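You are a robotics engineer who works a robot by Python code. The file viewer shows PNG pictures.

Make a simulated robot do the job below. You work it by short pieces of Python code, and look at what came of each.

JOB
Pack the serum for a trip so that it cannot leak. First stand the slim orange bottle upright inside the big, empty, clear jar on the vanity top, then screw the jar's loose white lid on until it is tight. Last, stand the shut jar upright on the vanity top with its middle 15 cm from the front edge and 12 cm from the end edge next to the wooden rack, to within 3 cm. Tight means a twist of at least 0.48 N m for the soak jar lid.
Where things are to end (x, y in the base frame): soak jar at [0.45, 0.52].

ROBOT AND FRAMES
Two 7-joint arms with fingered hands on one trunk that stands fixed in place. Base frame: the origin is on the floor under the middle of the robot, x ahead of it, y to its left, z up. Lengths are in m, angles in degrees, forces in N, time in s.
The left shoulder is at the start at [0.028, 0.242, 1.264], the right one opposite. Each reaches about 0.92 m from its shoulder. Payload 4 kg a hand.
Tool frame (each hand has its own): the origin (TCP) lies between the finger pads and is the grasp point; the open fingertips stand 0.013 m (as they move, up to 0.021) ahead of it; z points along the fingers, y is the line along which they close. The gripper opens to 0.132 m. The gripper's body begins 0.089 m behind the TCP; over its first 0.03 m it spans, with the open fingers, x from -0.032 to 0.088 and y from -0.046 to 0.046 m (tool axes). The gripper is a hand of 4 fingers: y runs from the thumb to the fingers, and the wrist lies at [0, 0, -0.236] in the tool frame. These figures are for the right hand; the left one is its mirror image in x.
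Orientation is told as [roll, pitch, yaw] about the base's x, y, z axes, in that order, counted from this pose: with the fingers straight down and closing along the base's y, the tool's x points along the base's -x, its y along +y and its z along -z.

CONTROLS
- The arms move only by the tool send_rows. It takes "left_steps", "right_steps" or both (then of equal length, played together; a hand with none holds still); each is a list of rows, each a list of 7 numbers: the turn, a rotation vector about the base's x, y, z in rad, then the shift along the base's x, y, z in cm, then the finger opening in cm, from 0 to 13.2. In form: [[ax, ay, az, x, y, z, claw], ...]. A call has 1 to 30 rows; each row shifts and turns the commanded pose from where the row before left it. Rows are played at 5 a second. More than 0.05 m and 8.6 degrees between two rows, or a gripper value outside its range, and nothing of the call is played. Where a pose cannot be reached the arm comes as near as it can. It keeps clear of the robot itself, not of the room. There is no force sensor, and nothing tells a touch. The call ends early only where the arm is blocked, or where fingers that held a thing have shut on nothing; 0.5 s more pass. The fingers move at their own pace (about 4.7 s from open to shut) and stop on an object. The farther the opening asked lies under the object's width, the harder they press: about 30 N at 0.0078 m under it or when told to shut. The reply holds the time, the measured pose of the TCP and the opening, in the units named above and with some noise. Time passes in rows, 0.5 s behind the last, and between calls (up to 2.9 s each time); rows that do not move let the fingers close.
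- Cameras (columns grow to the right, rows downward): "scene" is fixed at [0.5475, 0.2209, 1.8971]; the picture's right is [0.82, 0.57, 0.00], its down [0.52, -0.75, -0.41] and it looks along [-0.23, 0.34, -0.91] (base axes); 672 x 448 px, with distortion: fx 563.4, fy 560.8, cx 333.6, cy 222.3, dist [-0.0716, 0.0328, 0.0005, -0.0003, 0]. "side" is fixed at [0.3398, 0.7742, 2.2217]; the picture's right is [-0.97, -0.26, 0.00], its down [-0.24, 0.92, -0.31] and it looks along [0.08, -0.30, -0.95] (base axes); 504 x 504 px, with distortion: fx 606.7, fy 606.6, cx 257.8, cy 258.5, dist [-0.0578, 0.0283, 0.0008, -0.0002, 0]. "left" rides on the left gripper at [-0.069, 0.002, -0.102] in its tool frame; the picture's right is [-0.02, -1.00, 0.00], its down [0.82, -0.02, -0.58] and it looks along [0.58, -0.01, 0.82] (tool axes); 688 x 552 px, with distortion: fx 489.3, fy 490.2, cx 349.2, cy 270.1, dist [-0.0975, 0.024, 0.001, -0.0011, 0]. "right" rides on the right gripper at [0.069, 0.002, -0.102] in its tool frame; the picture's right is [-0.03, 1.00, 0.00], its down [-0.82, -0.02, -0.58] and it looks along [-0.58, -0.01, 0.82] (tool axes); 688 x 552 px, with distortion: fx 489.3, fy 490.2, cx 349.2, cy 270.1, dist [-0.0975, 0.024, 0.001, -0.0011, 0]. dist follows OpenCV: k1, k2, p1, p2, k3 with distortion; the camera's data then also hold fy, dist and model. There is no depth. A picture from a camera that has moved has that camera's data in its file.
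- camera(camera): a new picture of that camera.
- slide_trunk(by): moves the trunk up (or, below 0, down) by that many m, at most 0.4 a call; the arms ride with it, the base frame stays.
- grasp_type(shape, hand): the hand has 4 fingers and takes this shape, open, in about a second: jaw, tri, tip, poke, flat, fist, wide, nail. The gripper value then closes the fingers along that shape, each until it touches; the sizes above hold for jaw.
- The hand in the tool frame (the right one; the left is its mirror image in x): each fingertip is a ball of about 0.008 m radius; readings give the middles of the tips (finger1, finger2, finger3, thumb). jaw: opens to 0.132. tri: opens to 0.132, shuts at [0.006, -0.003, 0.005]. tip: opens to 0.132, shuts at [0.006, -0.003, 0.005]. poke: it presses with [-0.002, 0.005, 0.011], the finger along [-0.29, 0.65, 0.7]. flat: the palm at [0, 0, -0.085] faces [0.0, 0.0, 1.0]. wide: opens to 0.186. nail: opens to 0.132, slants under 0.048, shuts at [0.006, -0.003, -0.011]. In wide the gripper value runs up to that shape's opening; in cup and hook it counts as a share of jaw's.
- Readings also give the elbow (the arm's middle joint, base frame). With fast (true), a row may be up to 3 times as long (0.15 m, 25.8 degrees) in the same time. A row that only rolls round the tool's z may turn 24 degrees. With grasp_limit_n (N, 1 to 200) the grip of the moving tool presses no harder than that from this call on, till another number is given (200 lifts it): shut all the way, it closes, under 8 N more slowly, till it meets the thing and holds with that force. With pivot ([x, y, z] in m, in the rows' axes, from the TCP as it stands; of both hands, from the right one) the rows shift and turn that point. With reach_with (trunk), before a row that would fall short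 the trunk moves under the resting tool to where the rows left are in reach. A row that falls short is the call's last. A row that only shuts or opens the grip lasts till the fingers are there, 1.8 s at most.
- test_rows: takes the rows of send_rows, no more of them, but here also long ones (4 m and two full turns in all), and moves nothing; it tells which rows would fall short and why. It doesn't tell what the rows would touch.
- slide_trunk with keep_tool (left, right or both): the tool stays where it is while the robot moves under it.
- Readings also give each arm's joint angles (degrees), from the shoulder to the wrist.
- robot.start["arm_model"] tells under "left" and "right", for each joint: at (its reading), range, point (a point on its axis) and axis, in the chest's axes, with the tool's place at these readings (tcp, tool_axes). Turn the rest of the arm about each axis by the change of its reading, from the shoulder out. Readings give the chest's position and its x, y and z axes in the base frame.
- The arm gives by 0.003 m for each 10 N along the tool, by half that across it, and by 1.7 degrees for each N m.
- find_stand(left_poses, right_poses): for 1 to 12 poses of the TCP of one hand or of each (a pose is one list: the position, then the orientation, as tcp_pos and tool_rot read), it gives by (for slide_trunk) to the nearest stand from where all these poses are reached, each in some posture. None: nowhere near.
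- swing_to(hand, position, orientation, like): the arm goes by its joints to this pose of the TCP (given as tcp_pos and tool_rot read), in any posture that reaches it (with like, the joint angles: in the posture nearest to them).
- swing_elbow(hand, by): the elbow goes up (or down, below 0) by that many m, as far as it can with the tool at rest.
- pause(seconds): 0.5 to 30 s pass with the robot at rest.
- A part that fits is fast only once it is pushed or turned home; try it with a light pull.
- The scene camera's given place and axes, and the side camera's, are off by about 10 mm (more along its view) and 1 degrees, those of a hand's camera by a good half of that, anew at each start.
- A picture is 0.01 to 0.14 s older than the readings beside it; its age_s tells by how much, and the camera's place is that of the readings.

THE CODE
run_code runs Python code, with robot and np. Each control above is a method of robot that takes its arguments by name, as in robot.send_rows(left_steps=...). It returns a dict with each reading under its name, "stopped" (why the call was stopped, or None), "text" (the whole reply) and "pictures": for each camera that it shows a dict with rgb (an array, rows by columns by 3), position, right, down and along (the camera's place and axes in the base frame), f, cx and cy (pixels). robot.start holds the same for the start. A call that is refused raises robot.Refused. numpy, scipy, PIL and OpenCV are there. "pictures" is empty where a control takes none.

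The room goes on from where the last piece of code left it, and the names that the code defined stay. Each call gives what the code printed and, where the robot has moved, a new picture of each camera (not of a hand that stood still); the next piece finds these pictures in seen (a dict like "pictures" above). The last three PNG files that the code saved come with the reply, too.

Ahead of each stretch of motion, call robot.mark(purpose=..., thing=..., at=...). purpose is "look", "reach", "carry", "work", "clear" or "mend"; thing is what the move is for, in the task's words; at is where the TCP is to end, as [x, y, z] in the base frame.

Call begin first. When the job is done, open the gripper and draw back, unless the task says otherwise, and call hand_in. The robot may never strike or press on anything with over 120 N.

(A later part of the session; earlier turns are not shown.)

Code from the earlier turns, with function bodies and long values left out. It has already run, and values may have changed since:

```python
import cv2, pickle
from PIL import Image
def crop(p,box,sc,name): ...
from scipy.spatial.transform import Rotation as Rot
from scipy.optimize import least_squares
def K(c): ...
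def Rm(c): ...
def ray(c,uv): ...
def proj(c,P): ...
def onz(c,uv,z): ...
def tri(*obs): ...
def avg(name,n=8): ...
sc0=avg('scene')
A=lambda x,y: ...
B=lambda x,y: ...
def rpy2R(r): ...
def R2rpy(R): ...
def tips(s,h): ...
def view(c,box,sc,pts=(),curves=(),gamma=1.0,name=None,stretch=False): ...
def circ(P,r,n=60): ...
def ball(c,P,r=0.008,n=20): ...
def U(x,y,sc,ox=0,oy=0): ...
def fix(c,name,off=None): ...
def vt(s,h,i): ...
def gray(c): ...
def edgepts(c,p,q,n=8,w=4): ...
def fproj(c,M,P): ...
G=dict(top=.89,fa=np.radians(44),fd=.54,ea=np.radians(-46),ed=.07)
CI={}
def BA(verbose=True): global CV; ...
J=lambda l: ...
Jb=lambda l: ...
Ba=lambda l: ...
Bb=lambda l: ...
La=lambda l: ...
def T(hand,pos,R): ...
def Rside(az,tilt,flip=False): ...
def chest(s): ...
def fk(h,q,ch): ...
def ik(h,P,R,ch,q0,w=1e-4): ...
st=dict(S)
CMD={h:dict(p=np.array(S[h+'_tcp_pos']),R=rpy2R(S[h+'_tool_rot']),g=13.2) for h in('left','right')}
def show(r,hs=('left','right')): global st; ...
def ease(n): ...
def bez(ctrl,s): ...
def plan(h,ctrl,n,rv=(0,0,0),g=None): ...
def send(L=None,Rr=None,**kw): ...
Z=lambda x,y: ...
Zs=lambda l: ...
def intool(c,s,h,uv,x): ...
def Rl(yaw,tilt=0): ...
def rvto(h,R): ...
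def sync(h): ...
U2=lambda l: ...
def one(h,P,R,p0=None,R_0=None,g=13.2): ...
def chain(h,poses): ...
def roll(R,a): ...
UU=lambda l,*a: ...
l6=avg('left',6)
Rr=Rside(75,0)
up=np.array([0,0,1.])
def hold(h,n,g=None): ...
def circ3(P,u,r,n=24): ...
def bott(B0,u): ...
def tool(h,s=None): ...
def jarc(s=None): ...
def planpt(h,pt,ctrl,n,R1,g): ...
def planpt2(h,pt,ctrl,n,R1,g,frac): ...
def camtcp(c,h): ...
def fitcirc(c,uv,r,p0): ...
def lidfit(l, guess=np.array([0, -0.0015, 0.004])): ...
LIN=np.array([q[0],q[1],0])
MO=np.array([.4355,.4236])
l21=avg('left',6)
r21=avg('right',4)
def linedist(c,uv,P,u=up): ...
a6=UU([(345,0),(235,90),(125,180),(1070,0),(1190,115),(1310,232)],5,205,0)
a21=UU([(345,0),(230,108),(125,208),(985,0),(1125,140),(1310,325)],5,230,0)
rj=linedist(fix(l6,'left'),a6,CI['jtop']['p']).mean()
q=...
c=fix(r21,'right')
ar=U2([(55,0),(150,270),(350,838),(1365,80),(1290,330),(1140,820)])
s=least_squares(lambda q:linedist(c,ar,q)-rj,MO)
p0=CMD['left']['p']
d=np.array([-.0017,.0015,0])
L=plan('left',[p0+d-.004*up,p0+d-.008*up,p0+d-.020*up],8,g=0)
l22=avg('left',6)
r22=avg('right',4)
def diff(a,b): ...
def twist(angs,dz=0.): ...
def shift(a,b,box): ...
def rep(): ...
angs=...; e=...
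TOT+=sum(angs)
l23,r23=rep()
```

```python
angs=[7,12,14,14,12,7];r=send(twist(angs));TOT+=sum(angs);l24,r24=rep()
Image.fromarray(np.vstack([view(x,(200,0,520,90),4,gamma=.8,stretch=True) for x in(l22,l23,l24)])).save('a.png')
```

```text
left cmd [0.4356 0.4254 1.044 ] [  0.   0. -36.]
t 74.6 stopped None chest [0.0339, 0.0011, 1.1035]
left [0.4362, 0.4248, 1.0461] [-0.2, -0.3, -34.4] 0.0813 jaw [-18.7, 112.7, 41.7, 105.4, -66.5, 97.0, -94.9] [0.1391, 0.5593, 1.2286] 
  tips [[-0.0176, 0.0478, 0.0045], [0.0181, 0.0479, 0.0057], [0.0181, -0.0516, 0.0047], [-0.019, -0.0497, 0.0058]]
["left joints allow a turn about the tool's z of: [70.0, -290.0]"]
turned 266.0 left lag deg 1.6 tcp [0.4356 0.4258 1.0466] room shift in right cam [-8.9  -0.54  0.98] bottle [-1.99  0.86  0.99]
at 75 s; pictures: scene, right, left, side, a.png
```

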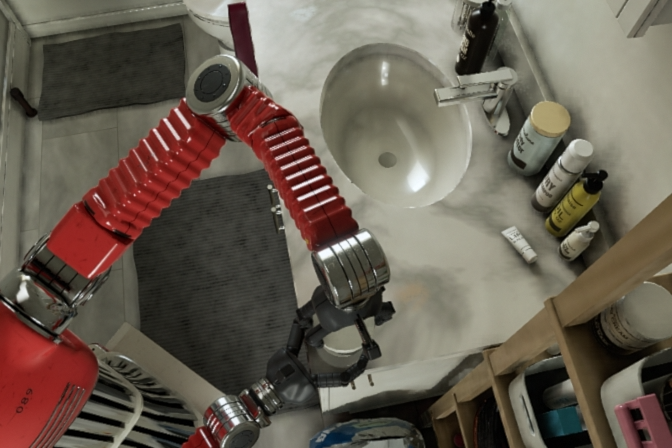

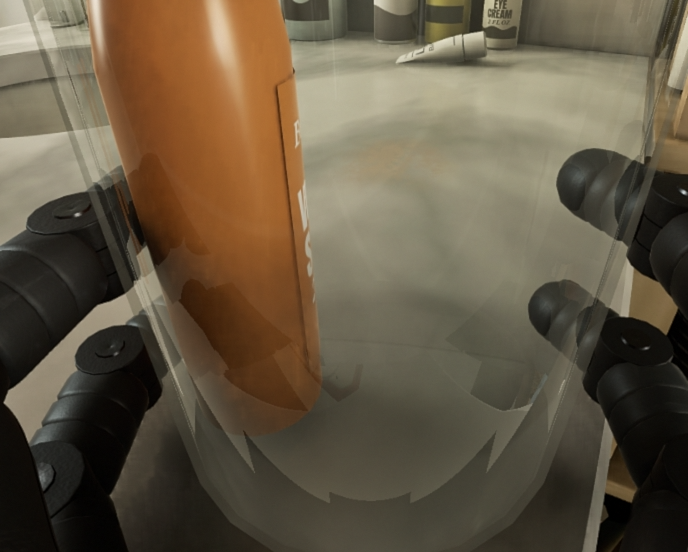

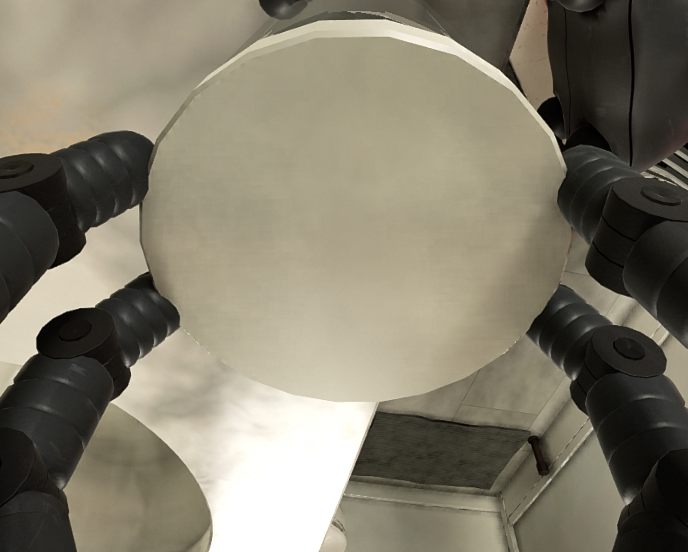

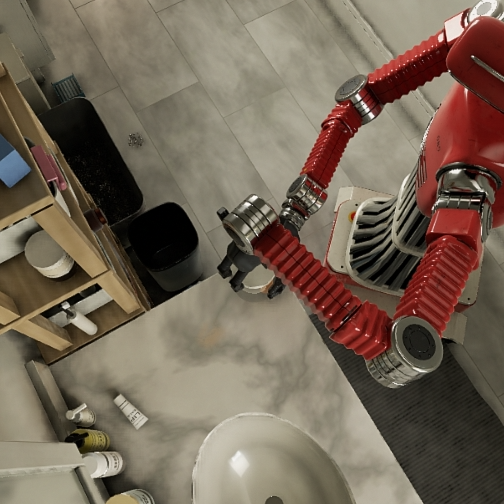

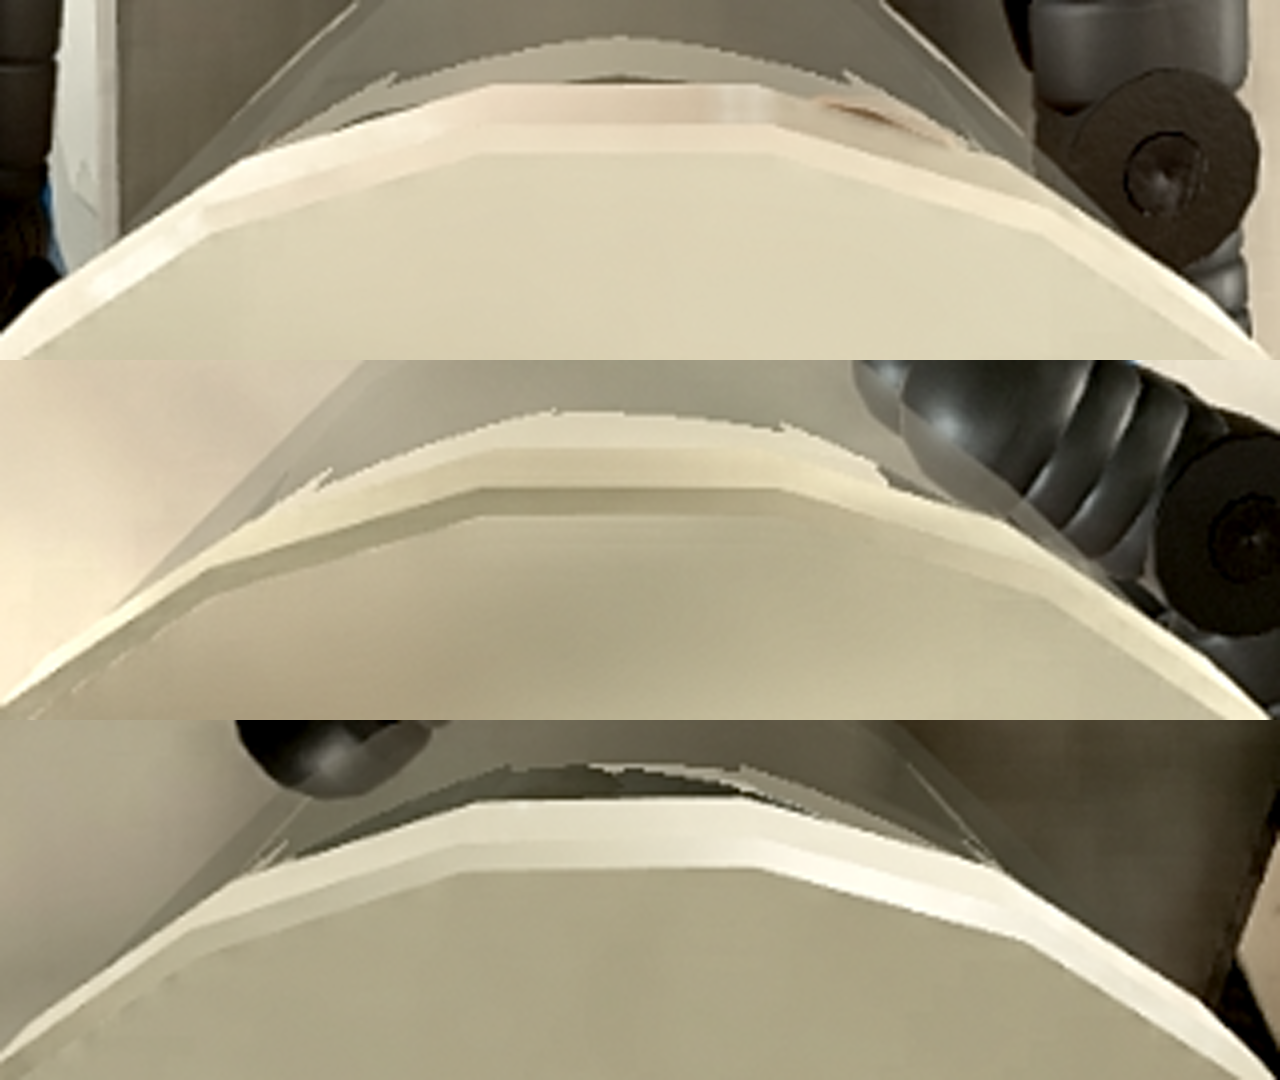

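```python
angs=[2,2];r=send(twist(angs));TOT+=sum(angs);l25,r25=rep();print(st['right_tcp_pos'],st['right_tool_rot'],st['right_fingertips'])
Image.fromarray(np.vstack([view(x,(200,0,520,90),4,gamma=.8,stretch=True) for x in(l23,l24,l25)])).save('a.png')
```

```text
left cmd [0.4356 0.4252 1.044 ] [  0.   0. -40.]
t 75.5 stopped None chest [0.034, 0.0011, 1.1035]
left [0.4362, 0.4243, 1.0463] [-0.3, -0.2, -38.2] 0.0813 jaw [-18.9, 112.7, 41.9, 105.5, -66.4, 96.9, -98.3] [0.1433, 0.5609, 1.2306] 
  tips [[-0.0176, 0.0478, 0.0045], [0.0181, 0.0479, 0.0057], [0.0181, -0.0516, 0.0047], [-0.019, -0.0497, 0.0058]]
["left joints allow a turn about the tool's z of: [70.0, -290.0]"]
turned 270.0 left lag deg 1.98 tcp [0.4365 0.4234 1.0473] room shift in right cam [-12.82  -0.32   0.98] bottle [-2.05  1.2   0.98]
[0.4353, 0.4282, 0.9419] [-61.8, 89.8, -168.5] [[0.0182, 0.0515, 0.0054], [-0.0176, 0.0516, 0.0053], [-0.018, -0.0484, 0.0047], [0.0171, -0.0492, 0.0055]]
at 75 s; pictures: scene, right, left, side, a.png
```

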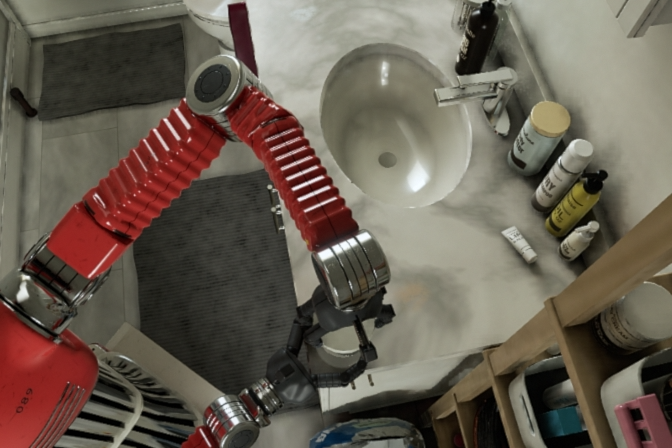

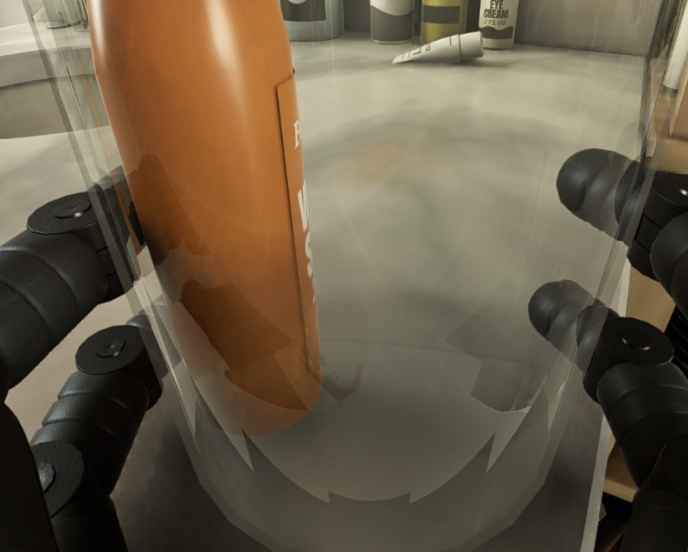

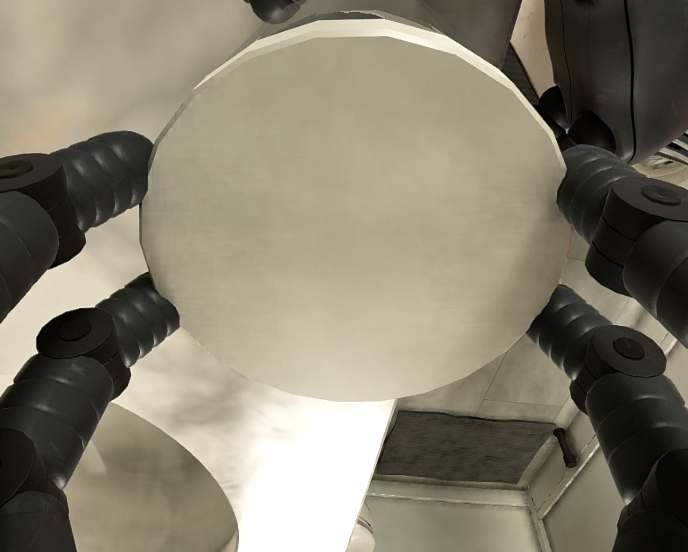

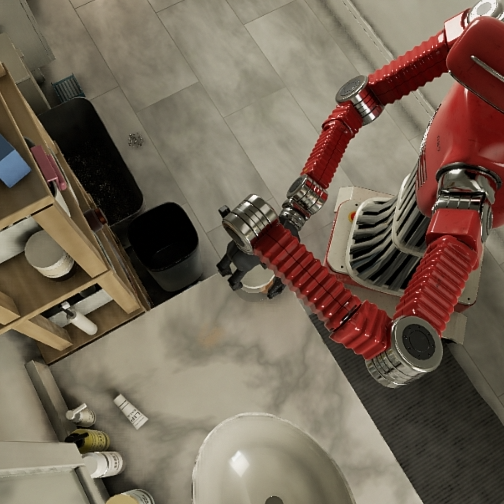

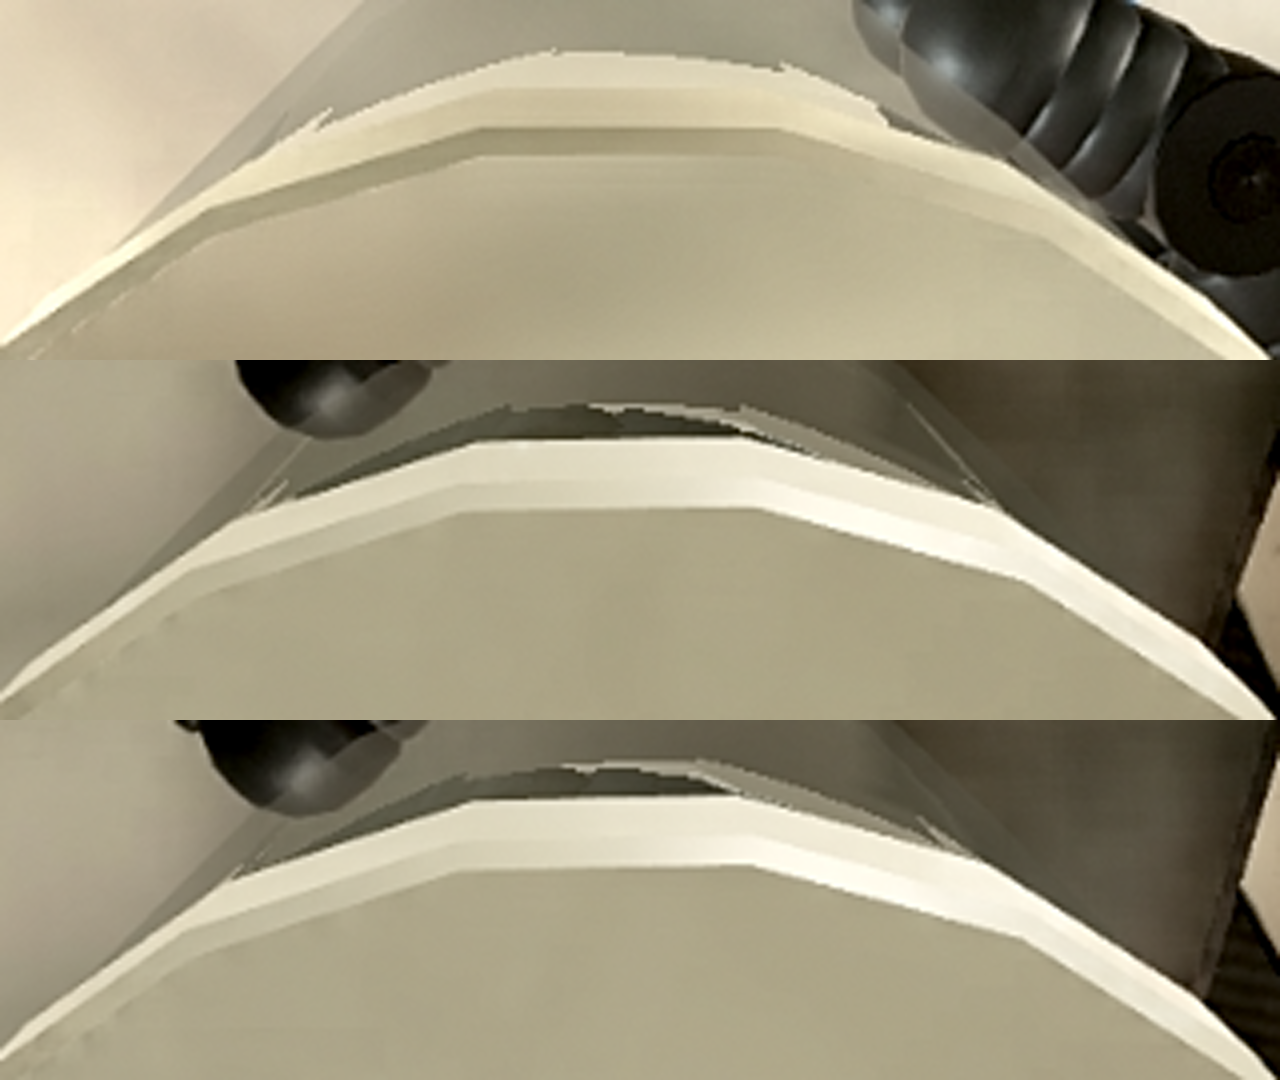

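```python
GO=np.array([.451,.522]);p0=CMD['left']['p'];q0=CMD['right']['p']
Pe=np.r_[GO,1.0455]-CMD['left']['R']@LIN
L=plan('left',[p0+.022*up,Pe+.022*up,Pe],15,g=0)
Qe=q0-.14*Rr[:,2]+.03*up
Rw=plan('right',[q0-.06*Rr[:,2]+.005*up,Qe],15,g=13.2)
t_=robot.test_rows(left_steps=L,right_steps=Rw)['text'];print(t_[:200]);assert t_.startswith('every')
robot.mark(purpose='clear',thing='clear jar',at=list(map(float,Qe)))
r=send(None,hold('right',1,11.5))
robot.mark(purpose='carry',thing='shut jar',at=list(map(float,Pe)))
r=send(L,Rw);l26=avg('left',4);r26=avg('right',6);s26=dict(st)
view(fix(r26,'right'),(170,0,540,300),4,[],[circ(np.r_[GO,.904],.0475,40)],.9,'a.png')
```

```text
every row is in reach
left fingertips at the last pose, as now bent (base frame): [[0.498, 0.547, 1.041], [0.47, 0.57, 1.041], [0.406, 0.493, 1.041], [0.436, 0.471, 1.041]]
right fingertips at the las
right cmd [0.434  0.43   0.9425] [105.  90.   0.]
t 77.4 stopped None chest [0.0337, 0.0007, 1.1035]
right [0.4342, 0.4283, 0.9431] [-66.7, 89.6, -172.1] 0.1143 jaw [55.9, -16.0, -74.3, 77.9, 15.2, -15.7, 118.1] [0.3071, -0.1157, 0.8885] 
  tips [[0.0182, 0.0657, 0.0051], [-0.0182, 0.0661, 0.0047], [-0.0186, -0.0648, 0.0055], [0.0176, -0.0661, 0.0061]]
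["right joints allow a turn about the tool's z of: [0.0, -190.0]"]
left cmd [0.4528 0.5221 1.0455] [  0.   0. -40.]
right cmd [0.3978 0.2948 0.9725] [105.  90.   0.]
t 80.9 stopped None chest [0.0331, 0.0008, 1.1046]
left [0.4526, 0.5217, 1.0469] [-0.1, -0.1, -39.9] 0.0813 jaw [-20.4, 109.2, 41.1, 91.1, -72.3, 101.2, -116.0] [0.1352, 0.5697, 1.2103] 
  tips [[-0.0176, 0.0478, 0.0045], [0.0181, 0.0479, 0.0057], [0.0181, -0.0516, 0.0047], [-0.0184, -0.0497, 0.0051]]
right [0.3974, 0.2954, 0.9735] [-65.7, 89.6, -170.9] 0.131 jaw [52.2, 4.1, -71.5, 110.9, 16.5, -28.7, 119.6] [0.3101, -0.2405, 0.8576] 
  tips [[0.0183, 0.0737, 0.0045], [-0.018, 0.074, 0.0051], [-0.0179, -0.0743, 0.0053], [0.0182, -0.073, 0.0051]]
["left joints allow a turn about the tool's z of: [50.0, -310.0]", "right joints allow a turn about the tool's z of: [80.0, -260.0]"]
at 81 s; pictures: scene, right, left, side, a.png
```

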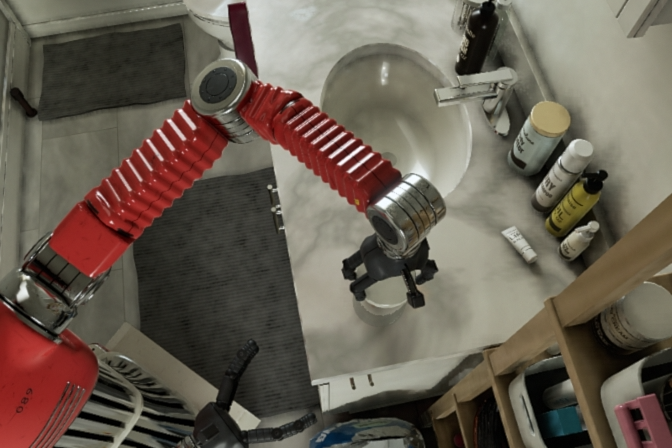

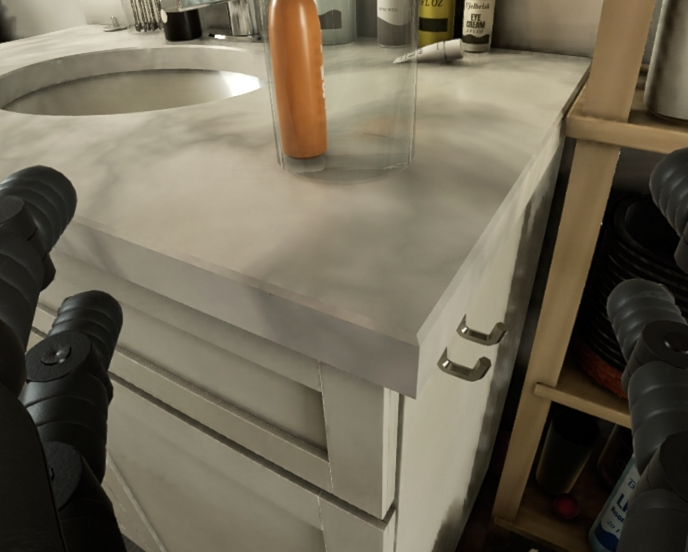

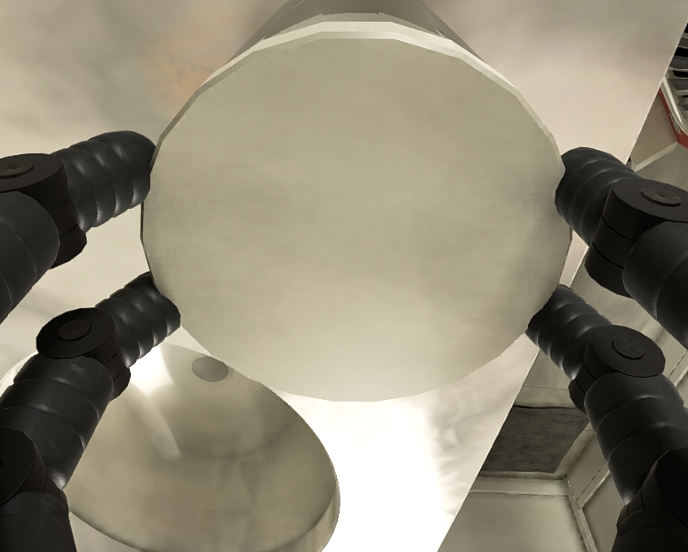

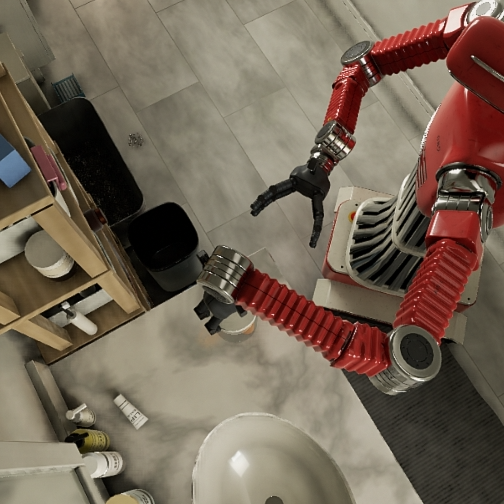

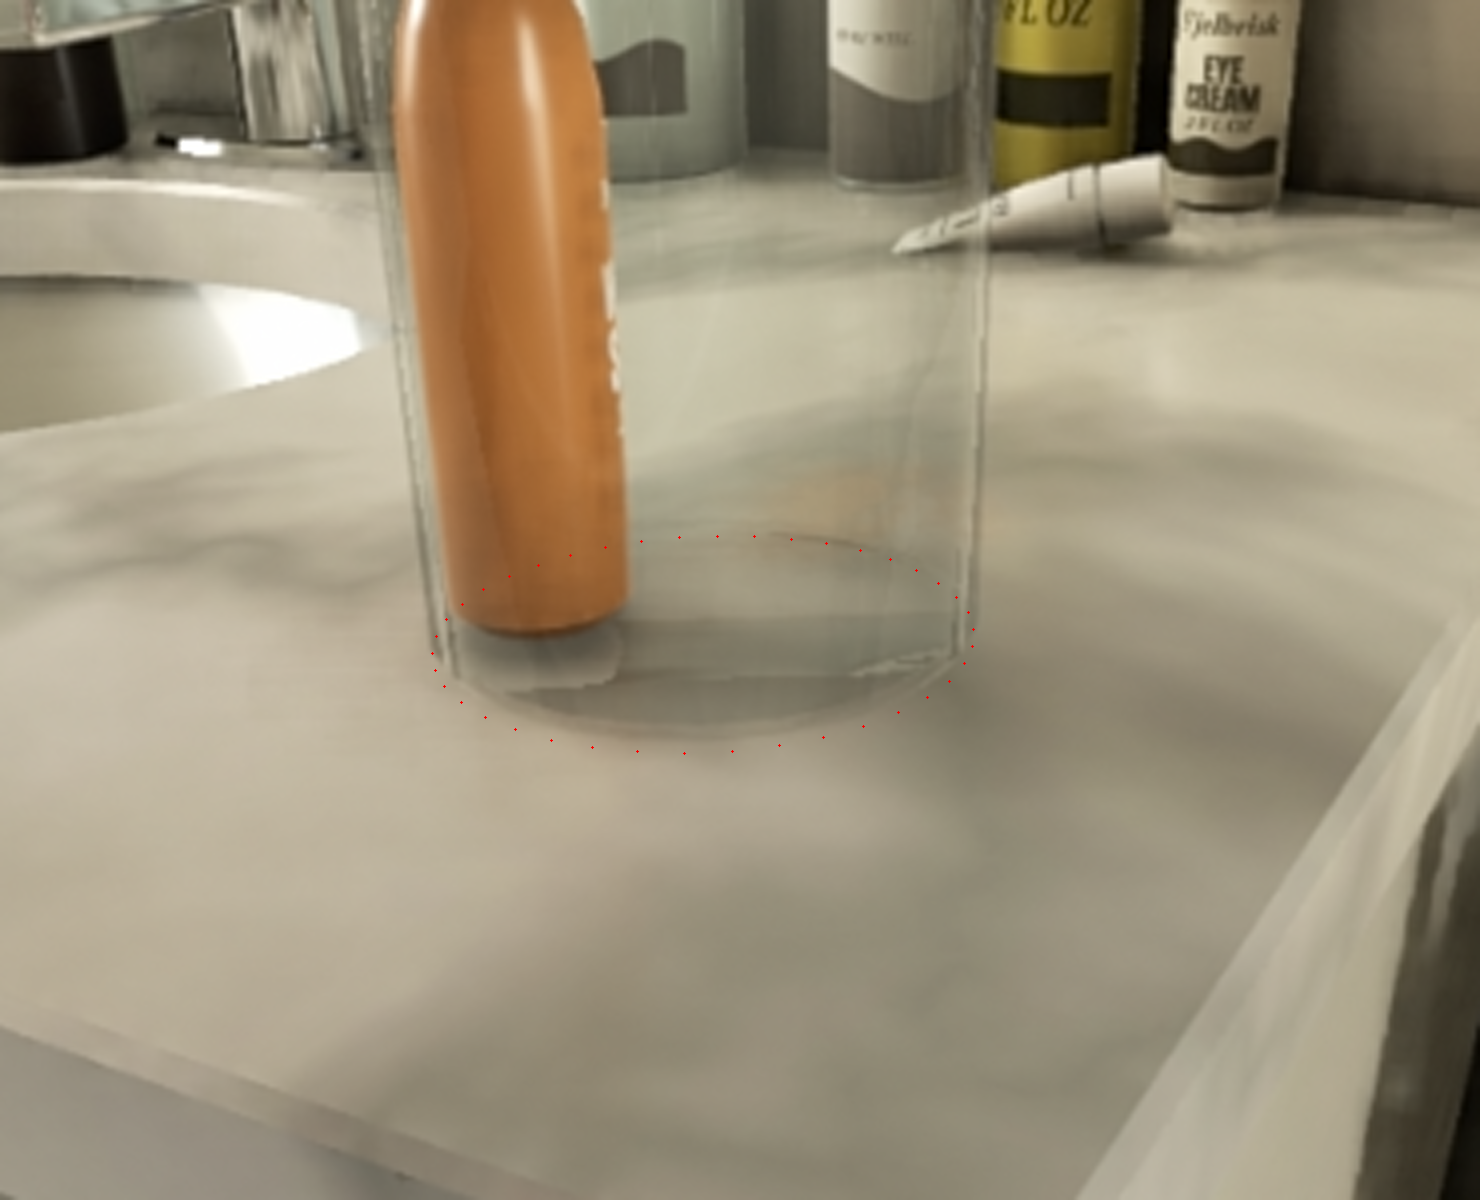

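```python
p0=CMD['left']['p'];Pe=np.array([.33,.60,1.14])
L=hold('left',1,11.0)+plan('left',[p0+.06*up,p0+.08*up,Pe],13,g=13.2)
t_=robot.test_rows(left_steps=L)['text'];print(t_[:200]);assert t_.startswith('every')
robot.mark(purpose='clear',thing='shut jar',at=list(map(float,Pe)))
r=send(L)
scE=avg('scene',12);sdE=avg('side',12);rE=avg('right',6)
cv=[circ(np.r_[GO,1.043],.0488,40),circ(np.r_[GO,.904],.0475,40)]
i1=view(fix(scE,'scene'),(335,230,435,330),7,[],cv,stretch=True);i2=view(fix(sdE,'side'),(198,282,268,352),10,[],cv,stretch=True)
Image.fromarray(np.hstack([i1,i2])).save('a.png')
Image.fromarray(cv2.resize(diff(scE,sc0),None,fx=2,fy=2)).save('b.png')
print('front',GO@[np.cos(G['fa']),np.sin(G['fa'])]-G['fd'],'end',G['ed']-GO@[np.cos(G['ea']),np.sin(G['ea'])])
print(shift(rE,r26,(250,0,430,195)))
```

```text
every row is in reach
left fingertips at the last pose, as now bent (base frame): [[0.375, 0.624, 1.135], [0.347, 0.648, 1.135], [0.283, 0.571, 1.135], [0.312, 0.549, 1.135]]
left cmd [0.33 0.6  1.14] [  0.   0. -40.]
t 85.4 stopped None chest [0.033, -0.0003, 1.1042]
left [0.3294, 0.5999, 1.1375] [-0.1, 0.0, -39.9] 0.131 jaw [28.2, 112.4, 1.3, 88.9, -67.6, 112.7, -130.4] [0.0337, 0.5684, 1.2401] 
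  tips [[-0.0183, 0.0739, 0.0047], [0.0179, 0.0741, 0.0053], [0.0182, -0.0735, 0.0052], [-0.0181, -0.0731, 0.0051]]
["left joints allow a turn about the tool's z of: [40.0, -320.0]"]
front 0.1466487197563311 end 0.1197722928719428
[0.54 0.17 0.99]
at 85 s; pictures: scene, left, side, a.png, b.png
```

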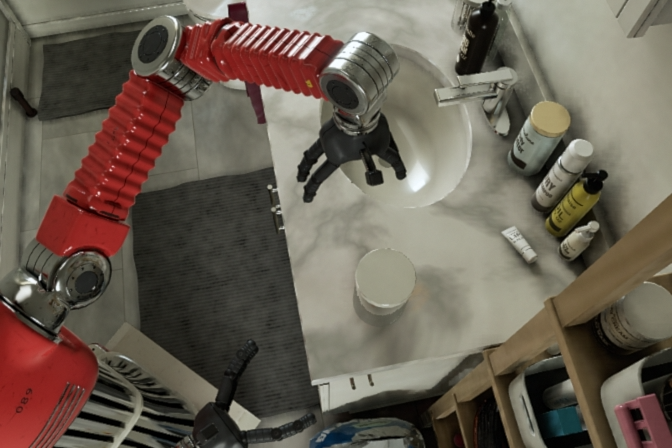

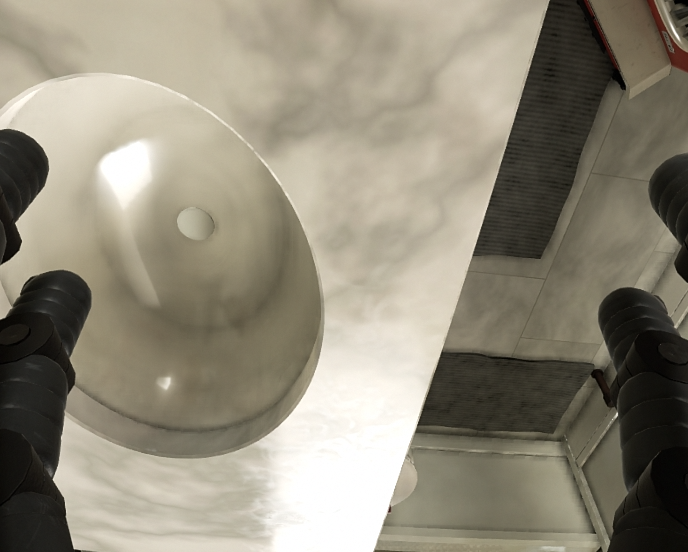

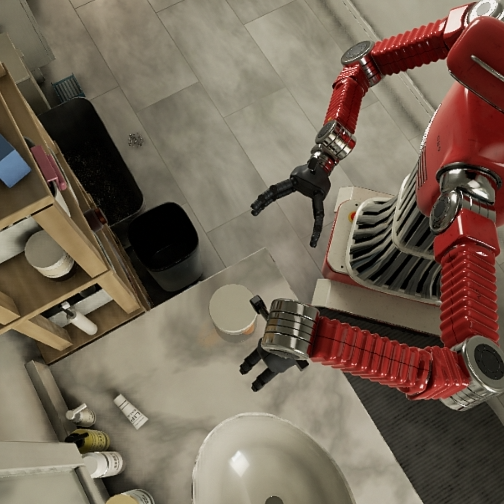

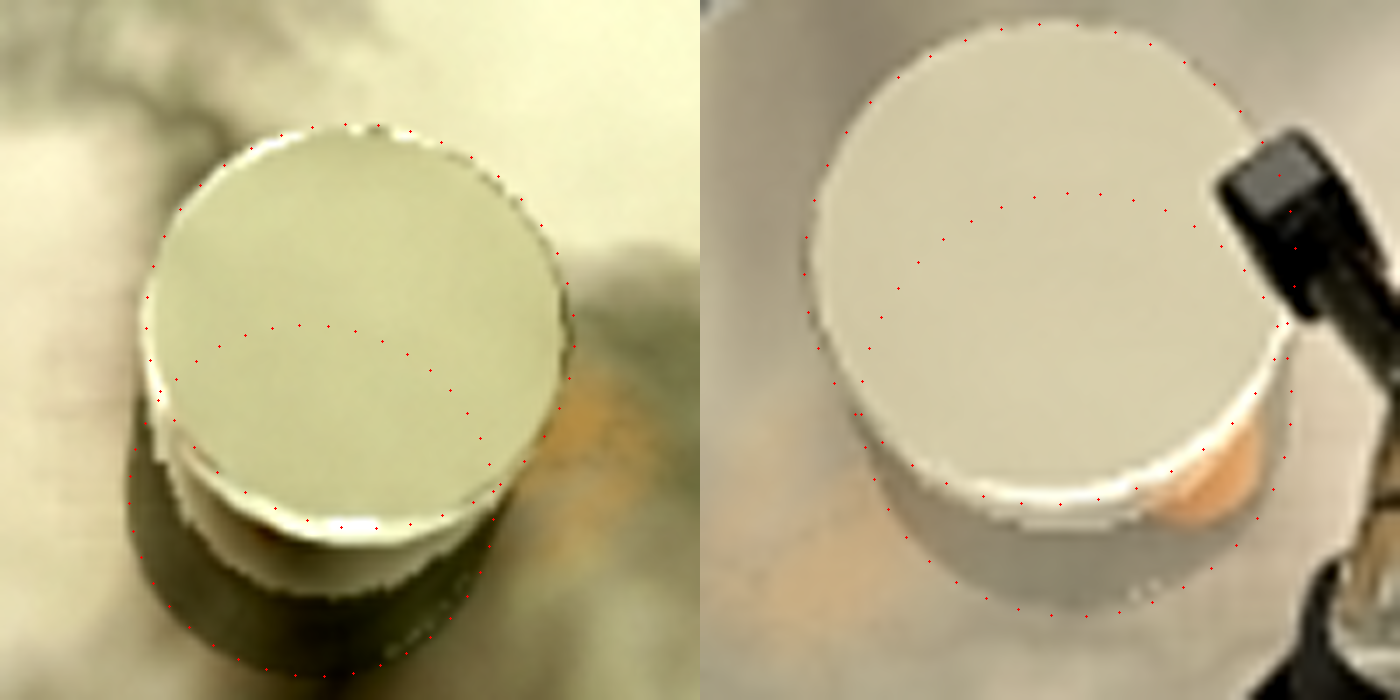

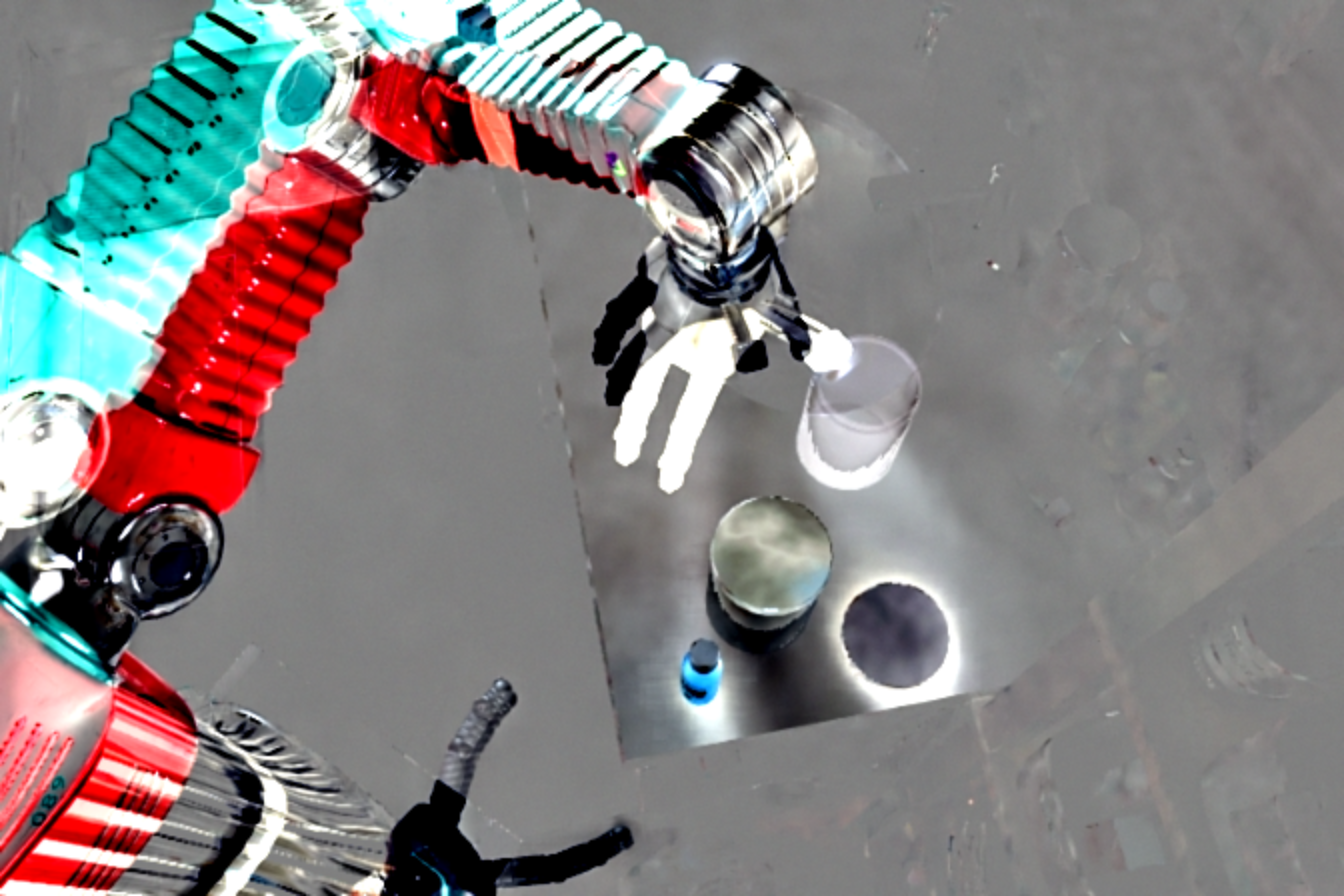

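Request:
hand_in()

```text
Handed in.
```

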